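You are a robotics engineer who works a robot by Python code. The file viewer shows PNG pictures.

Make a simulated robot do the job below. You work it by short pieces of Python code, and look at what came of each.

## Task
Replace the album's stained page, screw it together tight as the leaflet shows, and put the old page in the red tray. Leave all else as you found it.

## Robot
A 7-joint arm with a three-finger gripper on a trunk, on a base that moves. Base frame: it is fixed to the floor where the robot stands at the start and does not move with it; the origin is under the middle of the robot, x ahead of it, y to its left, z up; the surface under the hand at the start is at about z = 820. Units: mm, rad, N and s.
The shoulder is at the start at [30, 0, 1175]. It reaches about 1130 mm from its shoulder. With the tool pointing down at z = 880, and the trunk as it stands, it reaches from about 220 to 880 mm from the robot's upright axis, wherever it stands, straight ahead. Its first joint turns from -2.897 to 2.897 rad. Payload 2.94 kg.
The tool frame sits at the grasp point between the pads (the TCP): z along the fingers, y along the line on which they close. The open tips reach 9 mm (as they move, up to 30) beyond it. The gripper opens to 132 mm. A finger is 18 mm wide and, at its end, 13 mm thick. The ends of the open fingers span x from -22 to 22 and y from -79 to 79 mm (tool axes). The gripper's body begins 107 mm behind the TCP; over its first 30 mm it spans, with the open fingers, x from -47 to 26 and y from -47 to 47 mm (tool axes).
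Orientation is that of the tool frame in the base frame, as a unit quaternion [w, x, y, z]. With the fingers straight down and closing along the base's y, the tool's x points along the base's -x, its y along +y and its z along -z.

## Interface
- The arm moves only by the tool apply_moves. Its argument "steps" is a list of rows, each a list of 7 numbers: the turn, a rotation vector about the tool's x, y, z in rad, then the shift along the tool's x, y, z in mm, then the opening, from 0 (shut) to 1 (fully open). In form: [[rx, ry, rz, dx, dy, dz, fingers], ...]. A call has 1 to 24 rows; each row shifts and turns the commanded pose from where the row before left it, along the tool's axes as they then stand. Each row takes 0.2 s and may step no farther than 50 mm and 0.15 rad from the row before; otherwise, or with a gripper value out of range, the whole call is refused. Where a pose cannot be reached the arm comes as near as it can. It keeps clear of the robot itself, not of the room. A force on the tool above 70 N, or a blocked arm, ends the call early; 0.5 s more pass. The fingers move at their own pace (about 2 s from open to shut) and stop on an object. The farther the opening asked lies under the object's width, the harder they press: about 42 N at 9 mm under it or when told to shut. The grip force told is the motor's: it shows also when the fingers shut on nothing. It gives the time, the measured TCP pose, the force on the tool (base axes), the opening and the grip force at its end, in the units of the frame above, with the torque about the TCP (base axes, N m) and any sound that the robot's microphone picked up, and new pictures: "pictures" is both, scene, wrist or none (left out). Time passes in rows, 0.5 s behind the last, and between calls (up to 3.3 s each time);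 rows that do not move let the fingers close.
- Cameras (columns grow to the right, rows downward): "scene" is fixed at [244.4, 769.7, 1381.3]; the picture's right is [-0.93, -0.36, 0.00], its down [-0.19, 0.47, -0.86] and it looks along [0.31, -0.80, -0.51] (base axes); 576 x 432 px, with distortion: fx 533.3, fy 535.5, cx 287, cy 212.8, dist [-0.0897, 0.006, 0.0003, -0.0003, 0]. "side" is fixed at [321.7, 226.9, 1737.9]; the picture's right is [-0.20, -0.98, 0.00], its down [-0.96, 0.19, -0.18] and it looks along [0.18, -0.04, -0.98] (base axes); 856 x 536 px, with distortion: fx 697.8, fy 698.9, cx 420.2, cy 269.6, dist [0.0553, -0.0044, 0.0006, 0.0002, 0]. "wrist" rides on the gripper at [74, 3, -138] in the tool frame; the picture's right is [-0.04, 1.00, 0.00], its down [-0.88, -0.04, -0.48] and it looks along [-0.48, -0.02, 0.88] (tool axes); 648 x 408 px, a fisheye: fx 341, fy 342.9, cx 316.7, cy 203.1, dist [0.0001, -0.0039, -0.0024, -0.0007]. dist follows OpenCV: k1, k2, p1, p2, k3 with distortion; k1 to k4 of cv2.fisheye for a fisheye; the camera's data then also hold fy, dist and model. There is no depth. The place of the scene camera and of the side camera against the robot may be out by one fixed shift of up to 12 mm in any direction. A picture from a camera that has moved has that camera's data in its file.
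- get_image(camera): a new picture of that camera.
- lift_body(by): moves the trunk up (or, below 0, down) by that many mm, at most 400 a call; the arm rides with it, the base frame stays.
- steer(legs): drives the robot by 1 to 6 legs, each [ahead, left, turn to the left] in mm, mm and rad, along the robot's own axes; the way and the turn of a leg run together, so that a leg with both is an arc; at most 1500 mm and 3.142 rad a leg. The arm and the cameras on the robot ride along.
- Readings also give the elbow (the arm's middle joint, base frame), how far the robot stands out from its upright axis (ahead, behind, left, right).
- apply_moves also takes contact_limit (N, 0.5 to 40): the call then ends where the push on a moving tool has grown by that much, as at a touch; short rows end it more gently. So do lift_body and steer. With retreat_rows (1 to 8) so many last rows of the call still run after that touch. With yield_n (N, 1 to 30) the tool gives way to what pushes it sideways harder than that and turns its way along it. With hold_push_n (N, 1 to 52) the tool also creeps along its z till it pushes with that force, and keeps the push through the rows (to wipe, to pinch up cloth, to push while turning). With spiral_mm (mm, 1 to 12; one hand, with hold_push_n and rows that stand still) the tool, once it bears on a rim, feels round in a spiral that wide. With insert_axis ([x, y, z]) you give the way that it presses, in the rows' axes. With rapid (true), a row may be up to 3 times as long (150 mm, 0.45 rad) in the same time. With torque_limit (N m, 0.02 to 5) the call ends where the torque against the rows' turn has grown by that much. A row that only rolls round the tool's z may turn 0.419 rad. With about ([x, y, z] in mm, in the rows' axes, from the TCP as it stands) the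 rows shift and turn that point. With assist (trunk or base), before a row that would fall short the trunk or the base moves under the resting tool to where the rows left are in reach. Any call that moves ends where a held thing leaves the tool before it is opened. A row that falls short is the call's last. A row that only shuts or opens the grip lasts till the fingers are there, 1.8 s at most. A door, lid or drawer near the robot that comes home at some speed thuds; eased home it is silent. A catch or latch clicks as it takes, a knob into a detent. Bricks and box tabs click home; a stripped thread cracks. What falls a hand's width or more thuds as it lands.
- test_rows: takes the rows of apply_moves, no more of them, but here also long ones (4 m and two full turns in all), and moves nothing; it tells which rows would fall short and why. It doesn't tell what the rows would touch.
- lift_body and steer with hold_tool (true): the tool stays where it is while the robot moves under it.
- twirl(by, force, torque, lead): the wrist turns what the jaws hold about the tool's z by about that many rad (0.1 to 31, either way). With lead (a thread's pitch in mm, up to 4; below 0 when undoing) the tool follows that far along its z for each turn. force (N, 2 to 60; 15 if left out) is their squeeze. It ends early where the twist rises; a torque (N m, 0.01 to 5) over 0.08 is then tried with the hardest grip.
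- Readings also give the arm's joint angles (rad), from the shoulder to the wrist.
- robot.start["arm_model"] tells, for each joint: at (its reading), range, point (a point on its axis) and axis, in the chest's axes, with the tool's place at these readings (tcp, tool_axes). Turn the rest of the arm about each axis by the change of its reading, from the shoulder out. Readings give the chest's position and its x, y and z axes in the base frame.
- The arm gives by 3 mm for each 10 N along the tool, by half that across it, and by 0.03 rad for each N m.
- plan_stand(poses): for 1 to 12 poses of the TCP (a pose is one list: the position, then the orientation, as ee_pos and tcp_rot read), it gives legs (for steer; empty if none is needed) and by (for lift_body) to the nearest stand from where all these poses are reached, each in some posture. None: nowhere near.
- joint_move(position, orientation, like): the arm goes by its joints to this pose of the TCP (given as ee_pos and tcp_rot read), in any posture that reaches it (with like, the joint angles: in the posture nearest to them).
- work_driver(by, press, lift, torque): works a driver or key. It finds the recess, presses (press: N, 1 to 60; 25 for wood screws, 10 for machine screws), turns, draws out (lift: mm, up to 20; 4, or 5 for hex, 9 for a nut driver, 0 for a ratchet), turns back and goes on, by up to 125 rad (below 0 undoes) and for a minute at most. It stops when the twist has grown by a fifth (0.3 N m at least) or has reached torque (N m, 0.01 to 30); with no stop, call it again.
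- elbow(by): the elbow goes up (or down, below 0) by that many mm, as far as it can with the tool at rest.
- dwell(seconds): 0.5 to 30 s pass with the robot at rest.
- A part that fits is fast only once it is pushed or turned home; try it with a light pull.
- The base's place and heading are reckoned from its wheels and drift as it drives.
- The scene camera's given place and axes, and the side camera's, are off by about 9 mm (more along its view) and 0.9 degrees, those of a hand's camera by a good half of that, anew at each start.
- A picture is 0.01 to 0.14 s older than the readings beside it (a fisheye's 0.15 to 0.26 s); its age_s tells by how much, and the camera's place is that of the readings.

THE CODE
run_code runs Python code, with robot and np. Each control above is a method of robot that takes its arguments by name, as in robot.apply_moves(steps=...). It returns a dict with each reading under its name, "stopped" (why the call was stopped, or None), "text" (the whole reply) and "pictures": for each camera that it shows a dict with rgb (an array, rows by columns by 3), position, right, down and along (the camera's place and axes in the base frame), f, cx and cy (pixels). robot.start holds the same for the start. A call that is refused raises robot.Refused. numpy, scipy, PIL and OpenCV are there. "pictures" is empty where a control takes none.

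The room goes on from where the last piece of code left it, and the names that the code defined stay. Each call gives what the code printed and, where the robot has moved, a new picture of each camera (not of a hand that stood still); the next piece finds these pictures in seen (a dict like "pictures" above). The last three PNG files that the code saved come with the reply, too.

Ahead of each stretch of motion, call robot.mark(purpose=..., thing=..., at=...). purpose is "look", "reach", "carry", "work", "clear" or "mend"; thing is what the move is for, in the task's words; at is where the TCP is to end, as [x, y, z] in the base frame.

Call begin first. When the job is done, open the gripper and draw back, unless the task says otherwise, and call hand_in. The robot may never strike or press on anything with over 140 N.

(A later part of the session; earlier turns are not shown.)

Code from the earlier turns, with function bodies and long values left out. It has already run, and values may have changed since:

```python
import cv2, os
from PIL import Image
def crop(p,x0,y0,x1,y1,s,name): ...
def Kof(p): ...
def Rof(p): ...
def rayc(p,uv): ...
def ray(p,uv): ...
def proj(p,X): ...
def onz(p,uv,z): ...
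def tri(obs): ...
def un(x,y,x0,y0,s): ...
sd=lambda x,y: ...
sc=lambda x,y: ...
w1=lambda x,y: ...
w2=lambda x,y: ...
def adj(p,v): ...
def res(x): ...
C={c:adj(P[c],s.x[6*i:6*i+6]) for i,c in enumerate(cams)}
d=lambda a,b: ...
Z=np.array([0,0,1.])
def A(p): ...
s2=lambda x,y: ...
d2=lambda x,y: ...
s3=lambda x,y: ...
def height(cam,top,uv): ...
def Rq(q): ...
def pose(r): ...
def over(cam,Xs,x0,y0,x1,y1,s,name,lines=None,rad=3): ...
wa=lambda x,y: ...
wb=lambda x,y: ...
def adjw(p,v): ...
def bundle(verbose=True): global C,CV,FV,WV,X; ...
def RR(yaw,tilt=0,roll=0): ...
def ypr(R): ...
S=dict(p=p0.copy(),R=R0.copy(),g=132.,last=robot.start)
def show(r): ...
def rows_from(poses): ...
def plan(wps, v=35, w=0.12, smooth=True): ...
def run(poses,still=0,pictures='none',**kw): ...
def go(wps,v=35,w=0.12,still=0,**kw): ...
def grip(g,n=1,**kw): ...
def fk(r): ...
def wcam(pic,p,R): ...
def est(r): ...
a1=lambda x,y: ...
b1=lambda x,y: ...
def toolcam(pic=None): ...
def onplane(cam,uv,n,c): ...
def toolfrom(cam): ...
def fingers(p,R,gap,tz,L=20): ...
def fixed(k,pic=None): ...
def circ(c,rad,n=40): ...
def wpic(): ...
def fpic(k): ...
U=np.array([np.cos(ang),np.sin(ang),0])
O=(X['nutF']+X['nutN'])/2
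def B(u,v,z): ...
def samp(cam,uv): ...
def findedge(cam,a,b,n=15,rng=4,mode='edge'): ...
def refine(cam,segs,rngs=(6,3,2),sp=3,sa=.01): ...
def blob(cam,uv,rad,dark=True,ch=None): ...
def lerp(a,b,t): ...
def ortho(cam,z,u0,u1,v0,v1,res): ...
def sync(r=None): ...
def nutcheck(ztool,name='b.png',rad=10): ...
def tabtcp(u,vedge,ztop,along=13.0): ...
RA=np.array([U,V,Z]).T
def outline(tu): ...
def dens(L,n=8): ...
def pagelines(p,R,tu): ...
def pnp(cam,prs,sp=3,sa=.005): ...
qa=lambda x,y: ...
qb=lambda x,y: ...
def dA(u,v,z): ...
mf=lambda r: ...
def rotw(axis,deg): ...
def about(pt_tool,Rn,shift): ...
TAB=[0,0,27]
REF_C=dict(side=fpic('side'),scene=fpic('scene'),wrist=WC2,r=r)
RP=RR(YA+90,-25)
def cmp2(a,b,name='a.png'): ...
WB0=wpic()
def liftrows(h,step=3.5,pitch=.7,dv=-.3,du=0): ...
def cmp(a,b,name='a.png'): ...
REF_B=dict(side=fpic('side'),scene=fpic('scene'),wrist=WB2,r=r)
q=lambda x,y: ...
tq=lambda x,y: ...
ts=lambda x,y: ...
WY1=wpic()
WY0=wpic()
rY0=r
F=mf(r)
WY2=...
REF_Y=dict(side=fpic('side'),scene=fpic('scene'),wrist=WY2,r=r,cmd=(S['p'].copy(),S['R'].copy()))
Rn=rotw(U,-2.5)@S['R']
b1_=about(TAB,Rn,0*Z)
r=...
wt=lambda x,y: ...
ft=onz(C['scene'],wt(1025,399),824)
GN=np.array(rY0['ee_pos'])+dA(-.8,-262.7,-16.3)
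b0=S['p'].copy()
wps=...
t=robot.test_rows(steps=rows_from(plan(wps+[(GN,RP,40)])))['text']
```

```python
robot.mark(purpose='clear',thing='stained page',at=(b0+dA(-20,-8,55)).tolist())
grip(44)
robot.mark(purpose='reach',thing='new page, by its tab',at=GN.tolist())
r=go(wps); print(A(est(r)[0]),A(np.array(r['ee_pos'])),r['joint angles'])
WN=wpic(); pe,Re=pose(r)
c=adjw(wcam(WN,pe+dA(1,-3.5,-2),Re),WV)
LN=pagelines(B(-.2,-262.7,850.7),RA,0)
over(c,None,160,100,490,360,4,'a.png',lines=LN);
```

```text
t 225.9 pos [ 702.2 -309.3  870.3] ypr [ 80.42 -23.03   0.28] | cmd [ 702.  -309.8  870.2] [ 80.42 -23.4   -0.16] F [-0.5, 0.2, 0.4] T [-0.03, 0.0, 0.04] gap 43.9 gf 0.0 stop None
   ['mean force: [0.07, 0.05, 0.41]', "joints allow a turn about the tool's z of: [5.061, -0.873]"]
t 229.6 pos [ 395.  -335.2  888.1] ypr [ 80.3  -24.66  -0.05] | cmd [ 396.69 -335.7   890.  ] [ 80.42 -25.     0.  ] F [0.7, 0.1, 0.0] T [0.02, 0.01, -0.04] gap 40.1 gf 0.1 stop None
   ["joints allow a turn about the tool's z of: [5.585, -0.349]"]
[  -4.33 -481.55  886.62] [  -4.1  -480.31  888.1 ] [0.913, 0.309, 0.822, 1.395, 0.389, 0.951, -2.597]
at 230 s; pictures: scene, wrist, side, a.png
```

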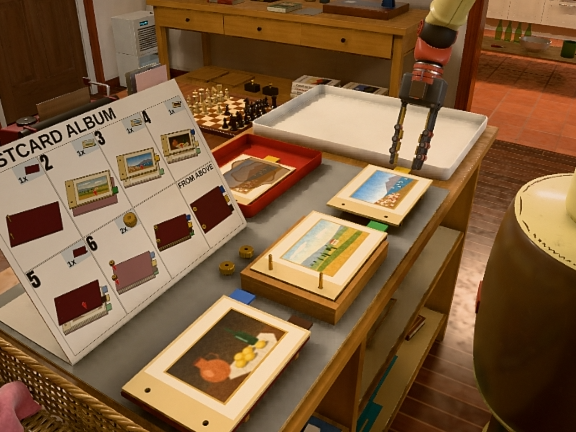

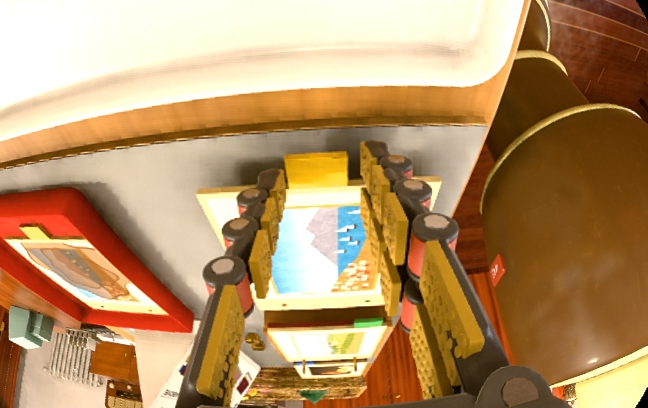

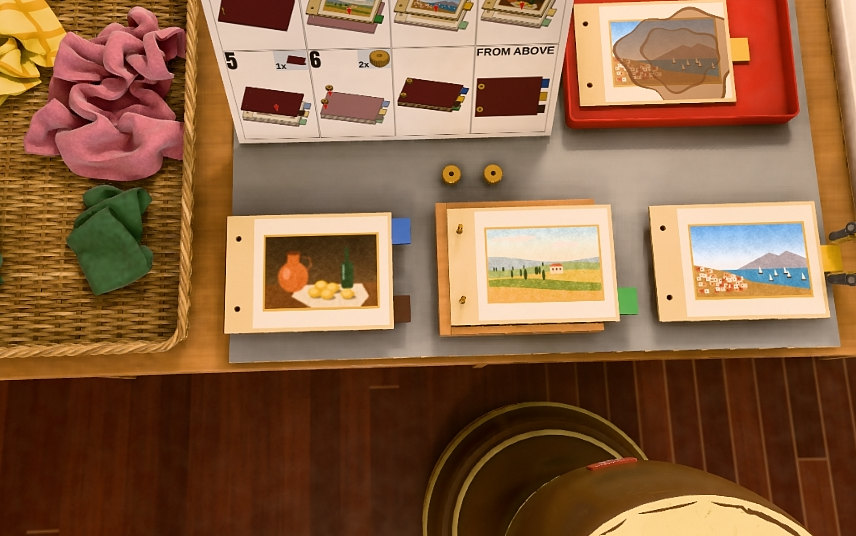

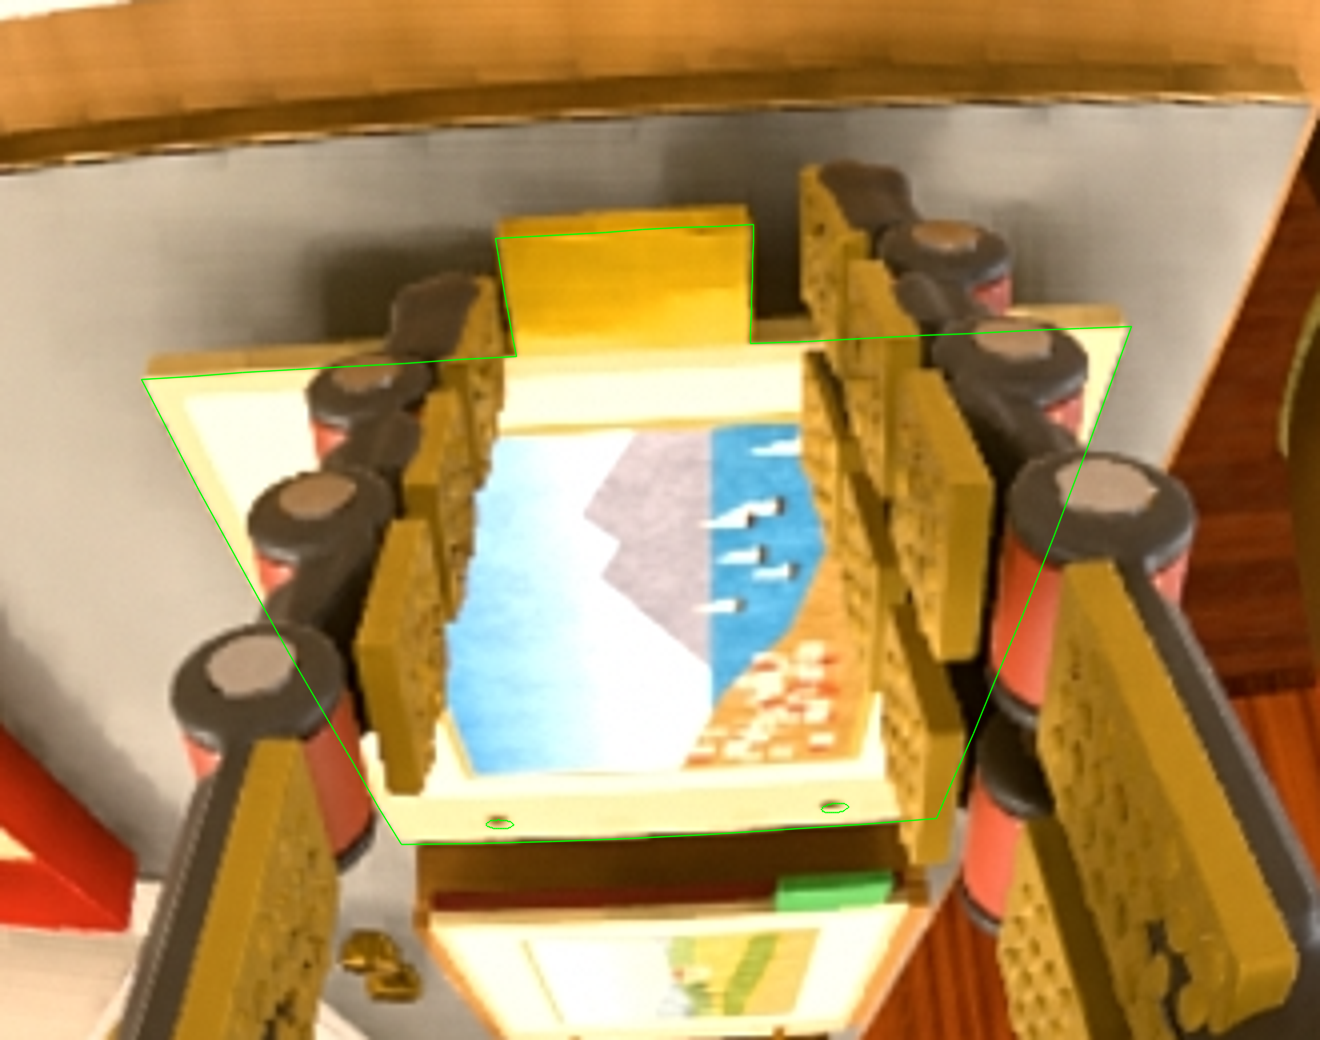

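```python
q=lambda x,y:un(x,y,160,100,4)
cN=pnp(c,[(B(44.8,-262.7,850.7),q(497,821)),(B(-45.2,-262.7,850.7),q(833,804)),(B(-75.2,-457.7,850.7),q(1129,324)),(B(74.8,-457.7,850.7),q(144,378))])
aN,bN=toolfrom(cN); print(A(aN),ypr(bN))
tb=A(onz(cN,[q(497,240),q(516,356),q(748,343),q(753,226)],850.7)); print(tb)
du=tb[:,0].mean()-A(aN+bN[:,2]*28)[0]; dv=tb[1:3,1].mean()-26.0-A(aN)[1]; dz=850.7+24.4-1.2-aN[2]; print(du,dv,dz)
assert abs(du)<4.5 and abs(dv)<3.5 and -15<dz<-11
b0=S['p'].copy(); Rn=S['R']; e0=np.array(r['ee_pos'])
r=run([(b0+dA(du*.9,dv,z),Rn,40) for z in (-.5,-4,-8,dz+1.5,dz)],still=2,contact_limit=3)
print(A(np.array(r['ee_pos']))-A(e0))
WN1=wpic(); cmp2(WY1,WN1); cmp(WY1,WN1,'b.png')
```

```text
pnp [ 0.57 -1.01  0.59  0.11  0.09  0.13] res [ 0.4  0.  -0.   0.1 -0.1  0.1 -0.1 -0.2]
[  -2.81 -484.56  886.9 ] [ 80.42 -24.75  -0.16]
[[  16.88 -481.71  850.7 ]
 [  17.04 -457.39  850.7 ]
 [ -16.85 -457.5   850.7 ]
 [ -17.03 -481.68  850.7 ]]
2.8889656036618496 1.123240896470918 -12.995318407107334
t 231.2 pos [ 398.  -335.2  876.8] ypr [ 80.2  -24.76   0.01] | cmd [ 399.44 -335.03  877.  ] [ 80.42 -25.     0.  ] F [0.1, 0.1, 0.6] T [0.01, 0.01, 0.0] gap 40.1 gf 0.0 stop None
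   ['mean force: [-0.02, -0.29, 0.97]', "joints allow a turn about the tool's z of: [5.585, -0.349]"]
[  2.96   0.5  -11.3 ]
at 231 s; pictures: scene, wrist, side, a.png, b.png
```

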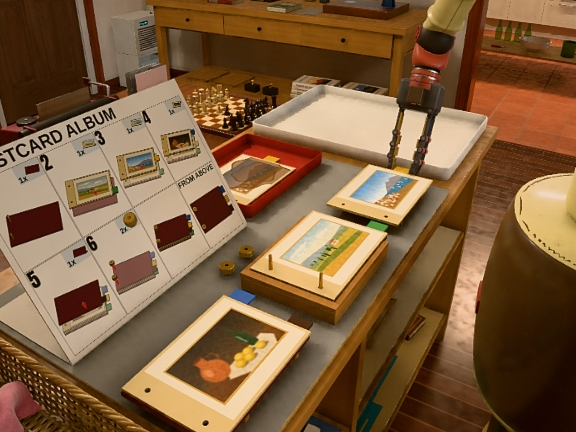

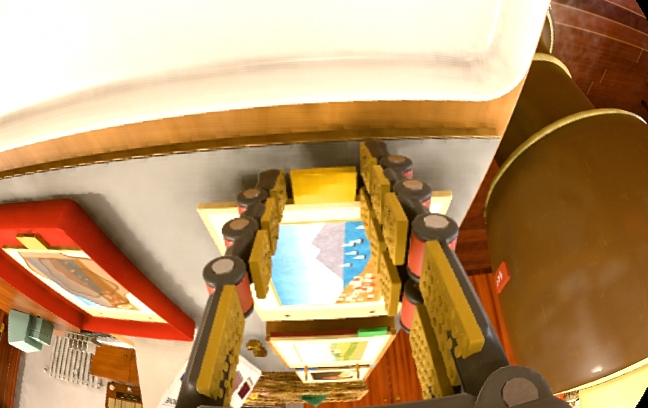

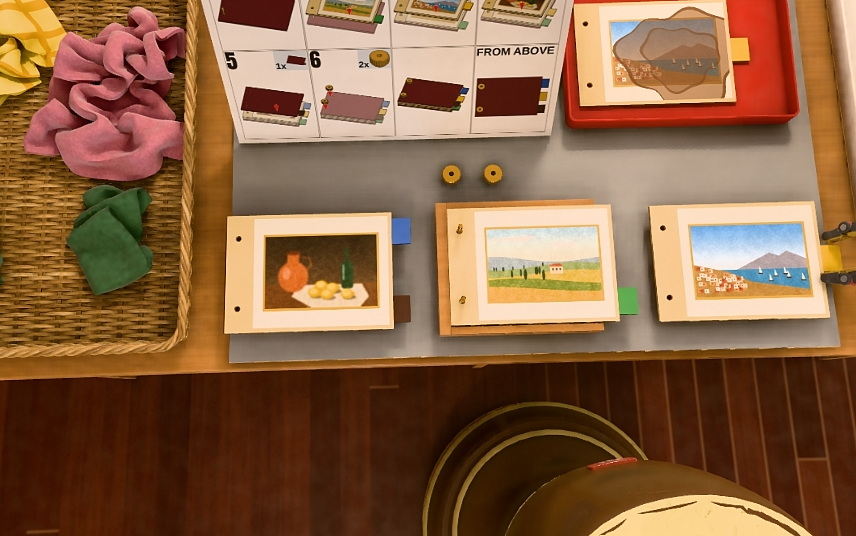

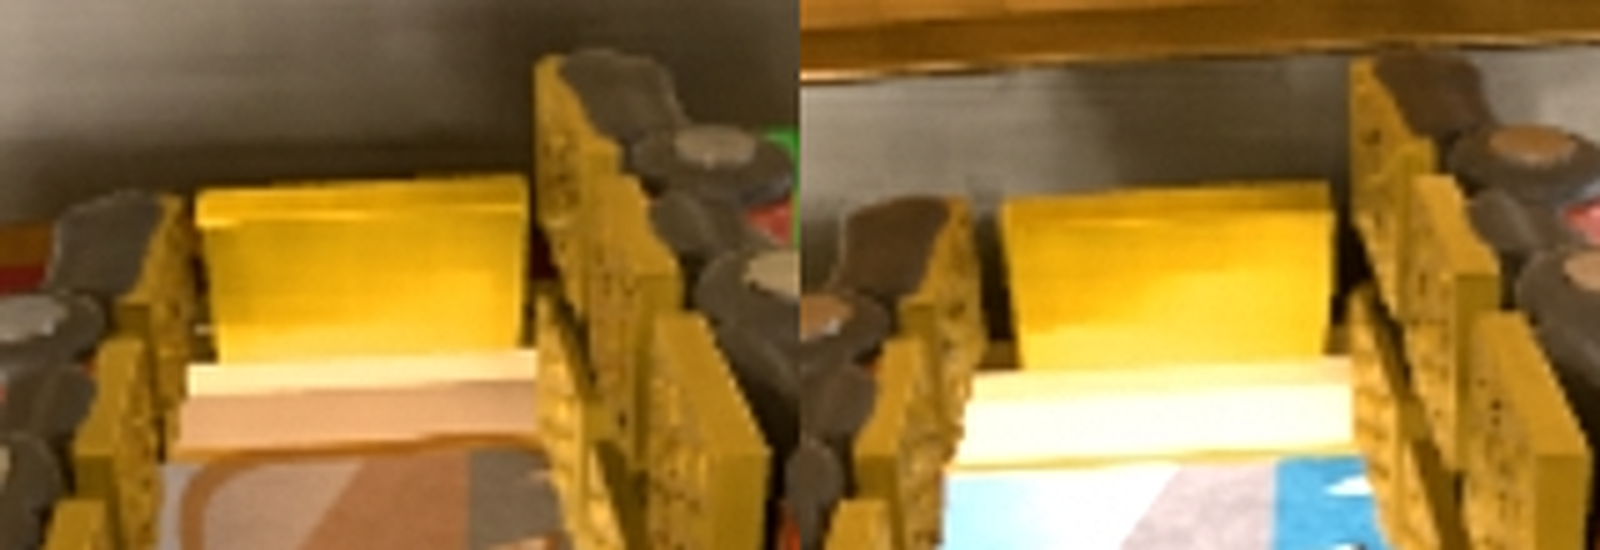

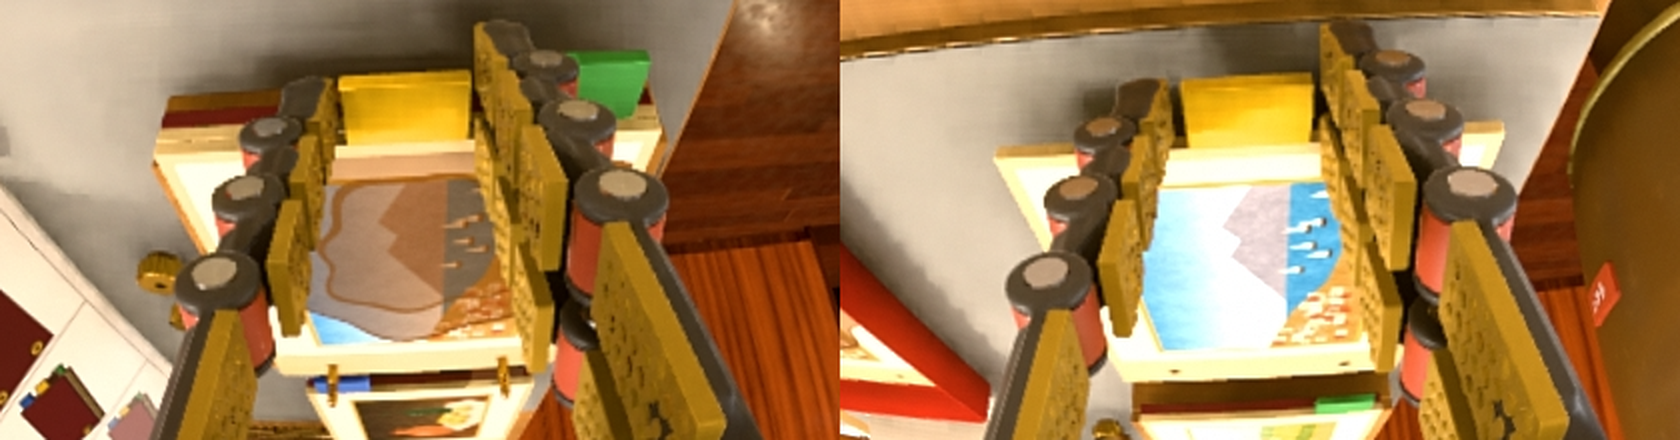

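```python
r=run([(S['p']+dA(-.5,0,.8),S['R'],0)],still=3)
WN0=wpic(); rN0=r; cmp(WY0,WN0,'b.png')
assert 32<r['finger_gap']<35
b0=S['p'].copy(); Rn=rotw(U,.3)@S['R']
tgt=b0+dA(.5,263.2,901-850.7)
wps=[(b0+dA(0,0,14),Rn,0,7),(b0+dA(0,15,48),None,0,16),(b0+dA(0,70,60),None,0,28),(tgt+dA(0,-25,10),None,0,30),(tgt,None,0,14)]
t=robot.test_rows(steps=rows_from(plan(wps)))['text']; print(t,len(plan(wps))); assert 'every row' in t
robot.mark(purpose='carry',thing='new page, onto the posts',at=(tgt-[0,0,34]).tolist())
r=go(wps); print(A(np.array(r['ee_pos'])),A(np.array(REF_Y['r']['ee_pos'])))
WN2=wpic(); cmp(WY2,WN2)
over(fpic('scene'),None,230,170,420,330,6,'c.png',lines=pagelines(B(0.2,0.6,901),RA,0));
```

```text
t 233.2 pos [ 397.4 -333.9  876.3] ypr [ 80.3  -24.81  -0.06] | cmd [ 398.95 -334.95  877.8 ] [ 80.42 -25.     0.  ] F [-0.2, 1.1, -0.7] T [0.03, -0.01, 0.06] gap 33.7 gf 41.7 stop None
   ['mean force: [-0.37, -0.08, 0.06]', "joints allow a turn about the tool's z of: [5.585, -0.349]"]
every row is in reach 16
t 237.4 pos [444.  -75.3 922.7] ypr [ 80.18 -24.84   0.08] | cmd [443.25 -75.5  928.1 ] [ 80.42 -25.3    0.  ] F [1.6, 0.2, -1.3] T [-0.1, 0.04, -0.02] gap 33.7 gf 41.4 stop None
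   ["joints allow a turn about the tool's z of: [5.585, -0.698]"]
[   0.97 -215.88  922.7 ] [  -1.76 -217.76  928.5 ]
at 237 s; pictures: scene, wrist, side, b.png, a.png, c.png
```

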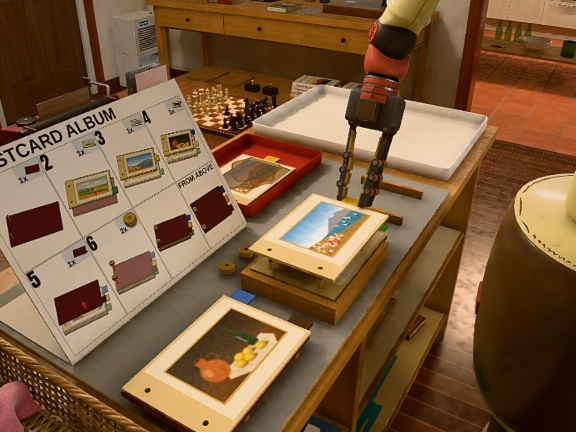

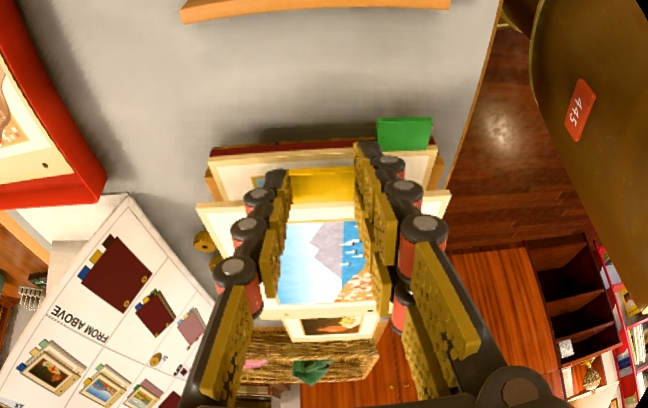

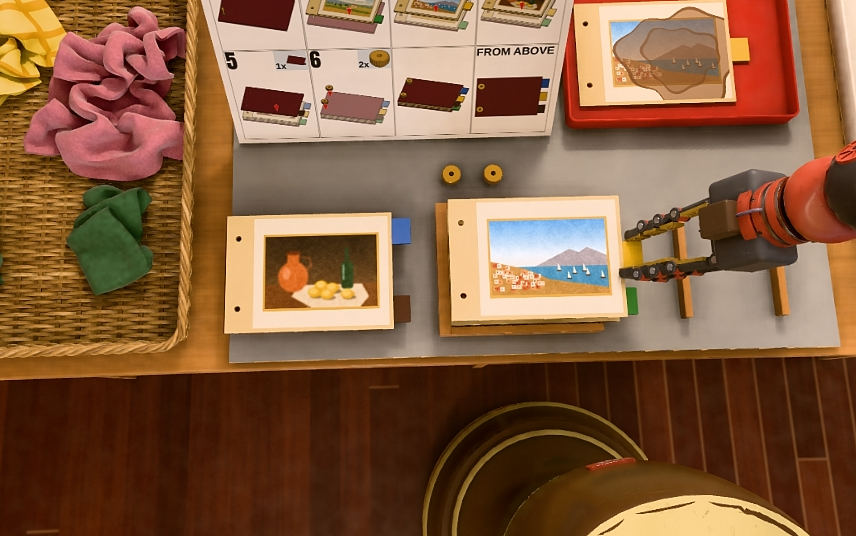

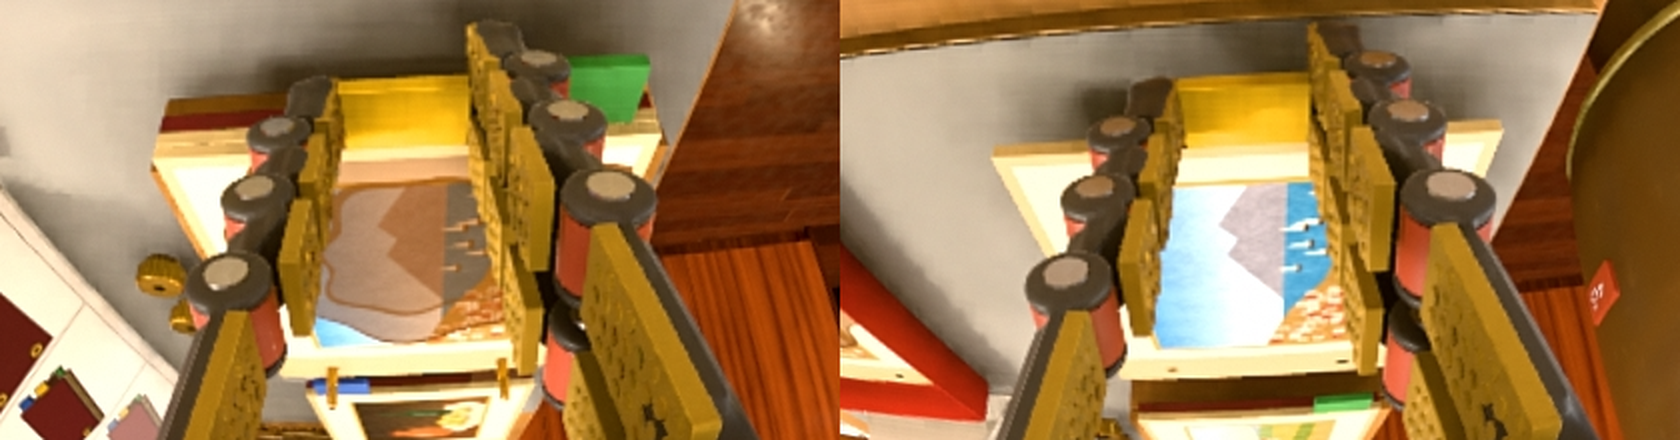

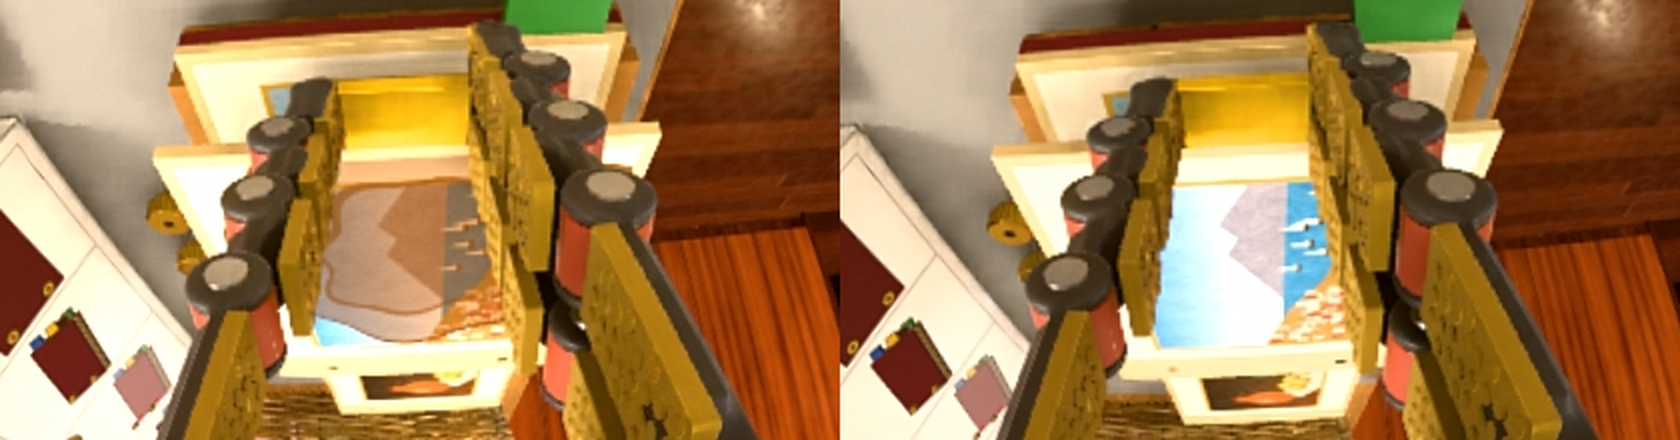

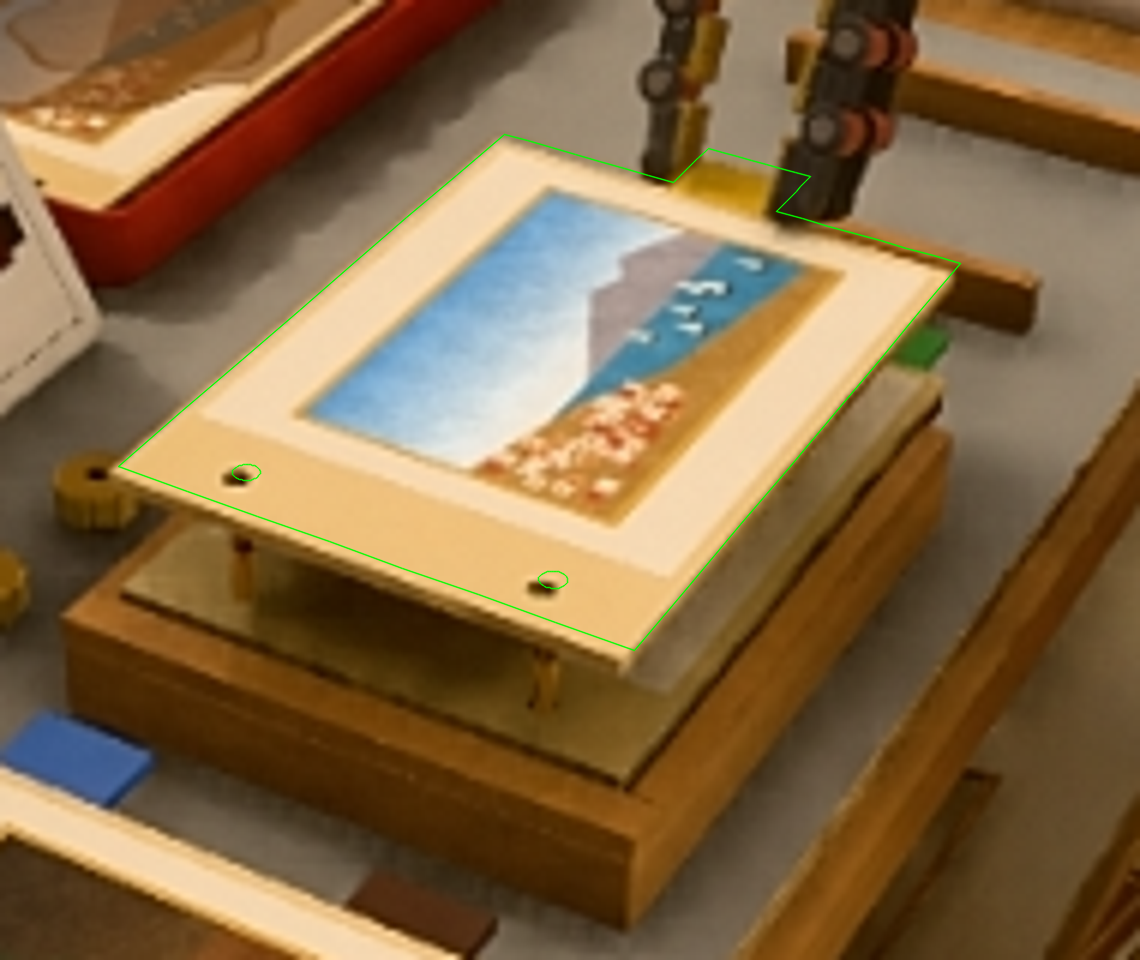

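```python
def favg(k,n=6):
    q=dict(C[k]); q['rgb']=np.mean([robot.get_image(camera=k)['pictures'][k]['rgb'] for i in range(n)],0).round().astype(np.uint8); return q
def holes(sd_,sc_,z,v=.6,u0=0,name=None,ch=None):
    out=[];ims=[]
    for u in (45,-45):
        g=B(u+u0,v,z); uvs=[]
        for cam,rad in ((sd_,5),(sc_,4)):
            uv=blob(cam,proj(cam,g)[0],rad,ch=ch); uv=blob(cam,uv,rad,ch=ch); uvs.append((cam,uv))
        x,e=tri(uvs); out.append(A(x)); print('hole',A(x),e)
        for cam,uv in uvs:
            x0,y0=np.round(uv).astype(int); ims.append(over(cam,None,x0-10,y0-10,x0+10,y0+26,16,None,lines=[circ(x,3.7)]+[[B(*pp_,zz) for zz in(862,888.5)] for pp_ in POSTS]))
    if name: Image.fromarray(np.hstack(ims)).save(name)
    return np.array(out)
POSTS=np.array([[45.2,.8],[-44.8,.8]])
for nm,Rf,z in (('Y',REF_Y,903),('B',REF_B,904),('C',REF_C,906.7)): print(nm); holes(Rf['side'],Rf['scene'],z)
sd_,sc_=favg('side'),favg('scene'); print('now')
H=holes(sd_,sc_,899.5,v=2,u0=1.5,name='a.png')
print(sorted(os.listdir('pics'))[-12:])
```

```text
Y
hole [ 45.4    1.04 904.31] [array([-0. , -0.1]), array([0.1, 0. ])]
hole [-44.69   1.01 904.09] [array([-0. , -0.1]), array([0.1, 0. ])]
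B
hole [ 45.54   1.26 905.62] [array([-0.1, -0.1]), array([0.1, 0. ])]
hole [-44.64   1.39 905.13] [array([-0. , -0.1]), array([0.1, 0. ])]
C
hole [ 46.74   0.7  905.88] [array([0.1, 0.1]), array([-0.1, -0. ])]
hole [-44.21   1.12 907.  ] [array([-0.1, -0.1]), array([0.1, 0. ])]
now
hole [ 47.71   1.27 898.49] [array([-0.1, -0.1]), array([0.1, 0. ])]
hole [-42.64   1.67 898.02] [array([-0.1, -0.2]), array([0.2, 0. ])]
['167_scene.json', '167_scene.png', '168_scene.json', '168_scene.png', '169_scene.json', '169_scene.png', '170_scene.json', '170_scene.png', '171_scene.json', '171_scene.png', '172_scene.json', '172_scene.png']
at 237 s; pictures: a.png
```

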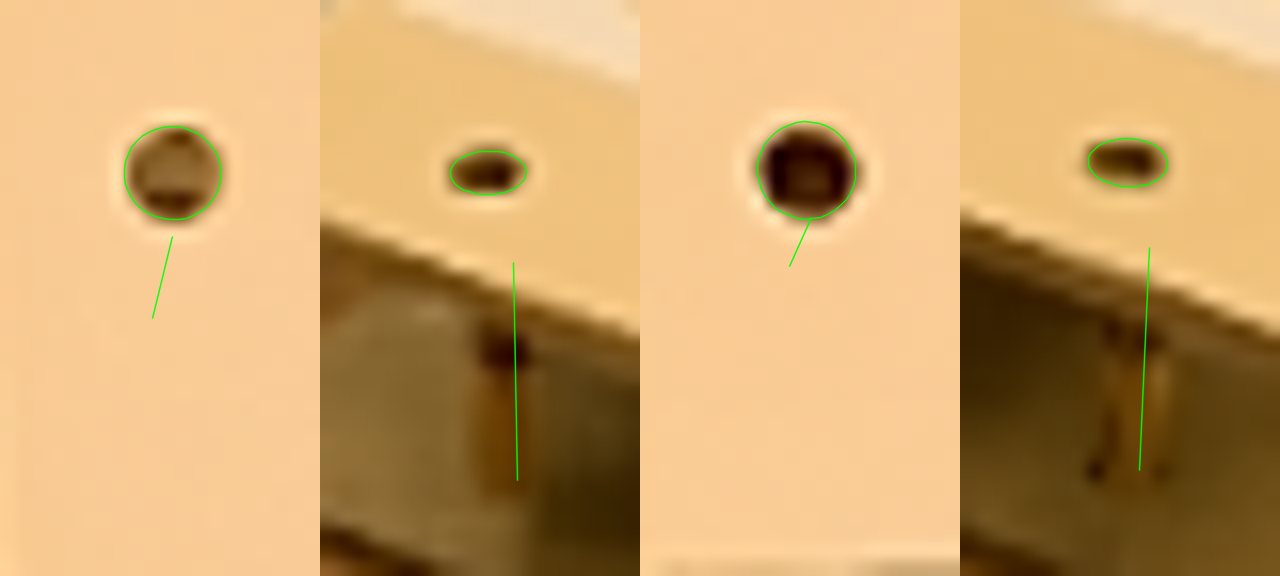

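```python
import glob
def hist(k):
    fs=sorted(glob.glob('pics/*_%s.png'%k),key=lambda f:int(os.path.basename(f).split('_')[0])); return [(f,np.array(Image.open(f).convert('RGB'))) for f in fs[-16:]]
AV={}
for k in ('side','scene'):
    hs=hist(k); uv=proj(C[k],B(-35,-150,861.7))[0].round().astype(int); uv2=proj(C[k],B(-50,-207,861.7))[0].round().astype(int); uv3=proj(C[k],B(0,-207,866.7))[0].round().astype(int)
    print([(f[5:8],im[uv[1],uv[0]].tolist()) for f,im in hs])
    AV[k]=hs
```

```text
[('125', [146, 87, 30]), ('127', [148, 88, 30]), ('130', [148, 89, 31]), ('136', [153, 90, 28]), ('137', [151, 89, 27]), ('144', [196, 166, 70]), ('146', [196, 165, 70]), ('150', [194, 164, 67]), ('153', [192, 162, 65]), ('160', [214, 150, 72]), ('161', [216, 151, 73]), ('162', [215, 151, 73]), ('163', [214, 150, 71]), ('164', [215, 149, 72]), ('165', [215, 151, 74]), ('166', [213, 149, 72])]
[('135', [212, 172, 129]), ('136', [215, 174, 130]), ('138', [213, 173, 128]), ('143', [175, 147, 46]), ('144', [174, 146, 45]), ('146', [173, 146, 45]), ('150', [168, 141, 37]), ('153', [167, 141, 38]), ('159', [244, 216, 178]), ('160', [244, 216, 178]), ('167', [244, 215, 176]), ('168', [244, 216, 177]), ('169', [245, 216, 178]), ('170', [245, 217, 179]), ('171', [245, 217, 178]), ('172', [244, 216, 178])]
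at 237 s; pictures: none, as the robot has not moved
```

```python
G={}
for k in AV:
    G[k]=dict(C[k]); G[k]['rgb']=np.mean([im for f,im in AV[k] if f[5:8] in('144','146','150','153')],0).round().astype(np.uint8)
POSTS=np.array([[45.8,1.1],[-44.2,1.1]])
def postview(sd_,sc_,zb,name):
    ims=[]
    for pp_ in POSTS:
        for cam in (sd_,sc_):
            x0,y0=proj(cam,B(*pp_,875))[0].round().astype(int)
            ims.append(over(cam,None,x0-8,y0-14,x0+8,y0+14,22,None,lines=[circ(B(*pp_,zb),3.7),circ(B(*pp_,886),3),circ(B(*pp_,888.5),1.7)]))
    Image.fromarray(np.hstack(ims)).save(name)
postview(G['side'],G['scene'],861.7,'a.png')
```

```text
at 237 s; pictures: a.png
```

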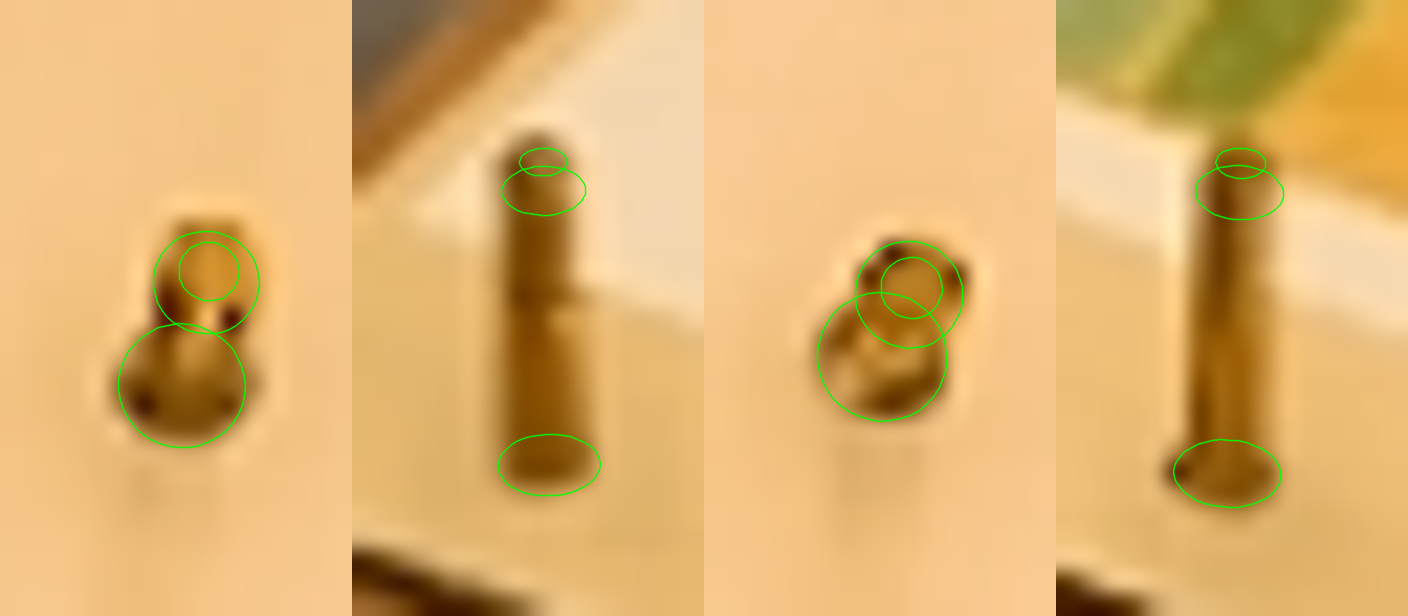

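```python
POSTS=np.array([[46.0,1.1],[-44.1,1.1]])
def aligned(H,gy=.7):
    m=H[:,:2].mean(0); t=POSTS.mean(0)-m
    dy=gy*np.degrees(np.arctan2(*(POSTS[0]-POSTS[1])[::-1])-np.arctan2(*(H[0,:2]-H[1,:2])[::-1])); print('shift',t,'yaw',dy)
    M=rotw(Z,dy); lever=dA(m[0],m[1],0)+O-np.array(S['last']['ee_pos'])*[1,1,0]
    return S['p']+lever-M@lever+dA(t[0],t[1],0),M@S['R']
pn,Rn=aligned(H)
r=run([(pn+dA(0,0,-.8),Rn,0),(pn+dA(0,0,-1.8),Rn,0)])
sd_,sc_=favg('side'),favg('scene'); H=holes(sd_,sc_,896.5,v=1.1,u0=1,name='a.png')
```

```text
shift [-1.58 -0.37] yaw 0.17903850088579967
t 238.8 pos [443.  -76.9 922.1] ypr [ 80.2  -24.76   0.01] | cmd [442.29 -75.71 926.3 ] [ 80.6 -25.3  -0. ] F [-0.1, -0.7, -1.0] T [-0.13, 0.01, -0.01] gap 33.7 gf 41.3 stop None
   ["joints allow a turn about the tool's z of: [5.585, -0.698]"]
hole [ 46.62   1.41 896.64] [array([-0.1, -0.2]), array([0.1, 0. ])]
hole [-43.59   2.16 896.46] [array([-0.1, -0.2]), array([0.1, 0. ])]
at 239 s; pictures: scene, wrist, side, a.png
```

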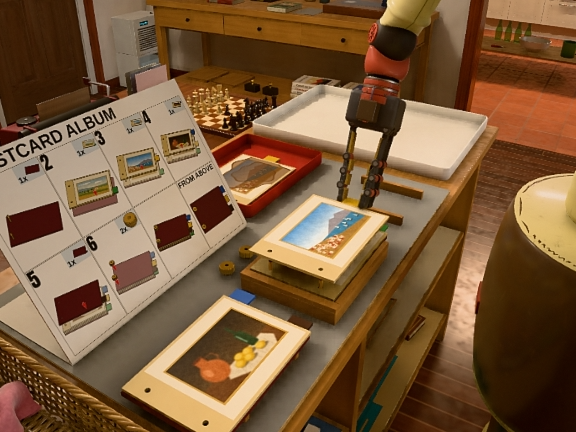

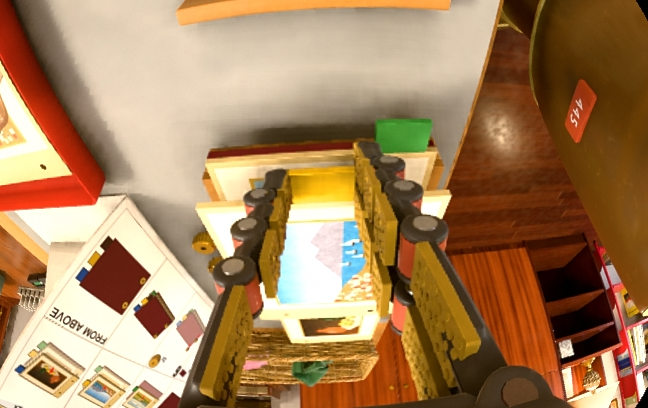

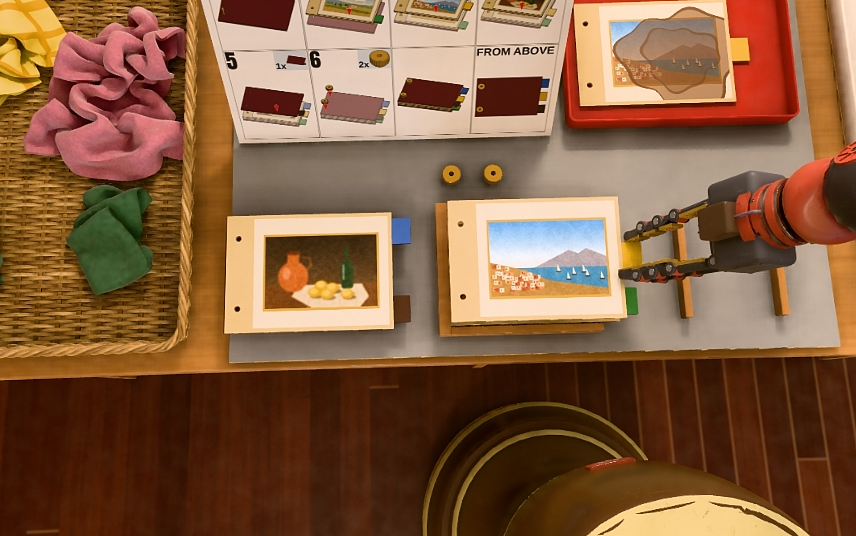

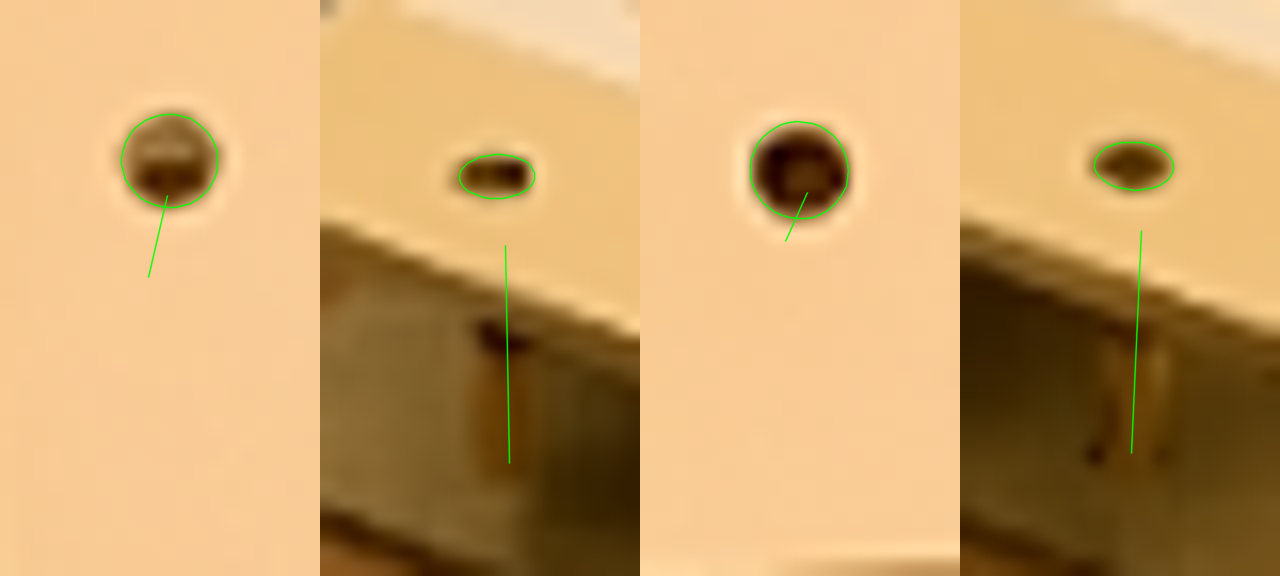

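```python
Rn=rotw(Z,.1)@S['R']; pn=S['p']+dA(0,-.7,0)
robot.mark(purpose='carry',thing='new page, onto the posts',at=(pn-[0,0,30]).tolist())
r=run([(pn+dA(0,0,-z),Rn,0) for z in (.5,2,3.5,5,7,9)],still=2,contact_limit=3)
sd_,sc_=favg('side',3),favg('scene',3); postview(sd_,sc_,887.5,'a.png'); cmp(WN2,wpic(),'b.png')
over(sc_,None,230,170,420,330,6,'c.png',lines=pagelines(B(.95,1.1,887.5),RA,0));
```

```text
t 240.6 pos [442.4 -74.  915.2] ypr [ 80.7  -24.85   0.36] | cmd [442.17 -76.4  917.3 ] [ 80.7 -25.3  -0. ] F [-0.2, 0.7, -0.4] T [-0.15, 0.0, -0.01] gap 33.7 gf 41.6 stop None
   ['mean force: [0.03, -0.09, -1.24]', "joints allow a turn about the tool's z of: [5.585, -0.698]"]
at 241 s; pictures: scene, wrist, side, a.png, b.png, c.png
```

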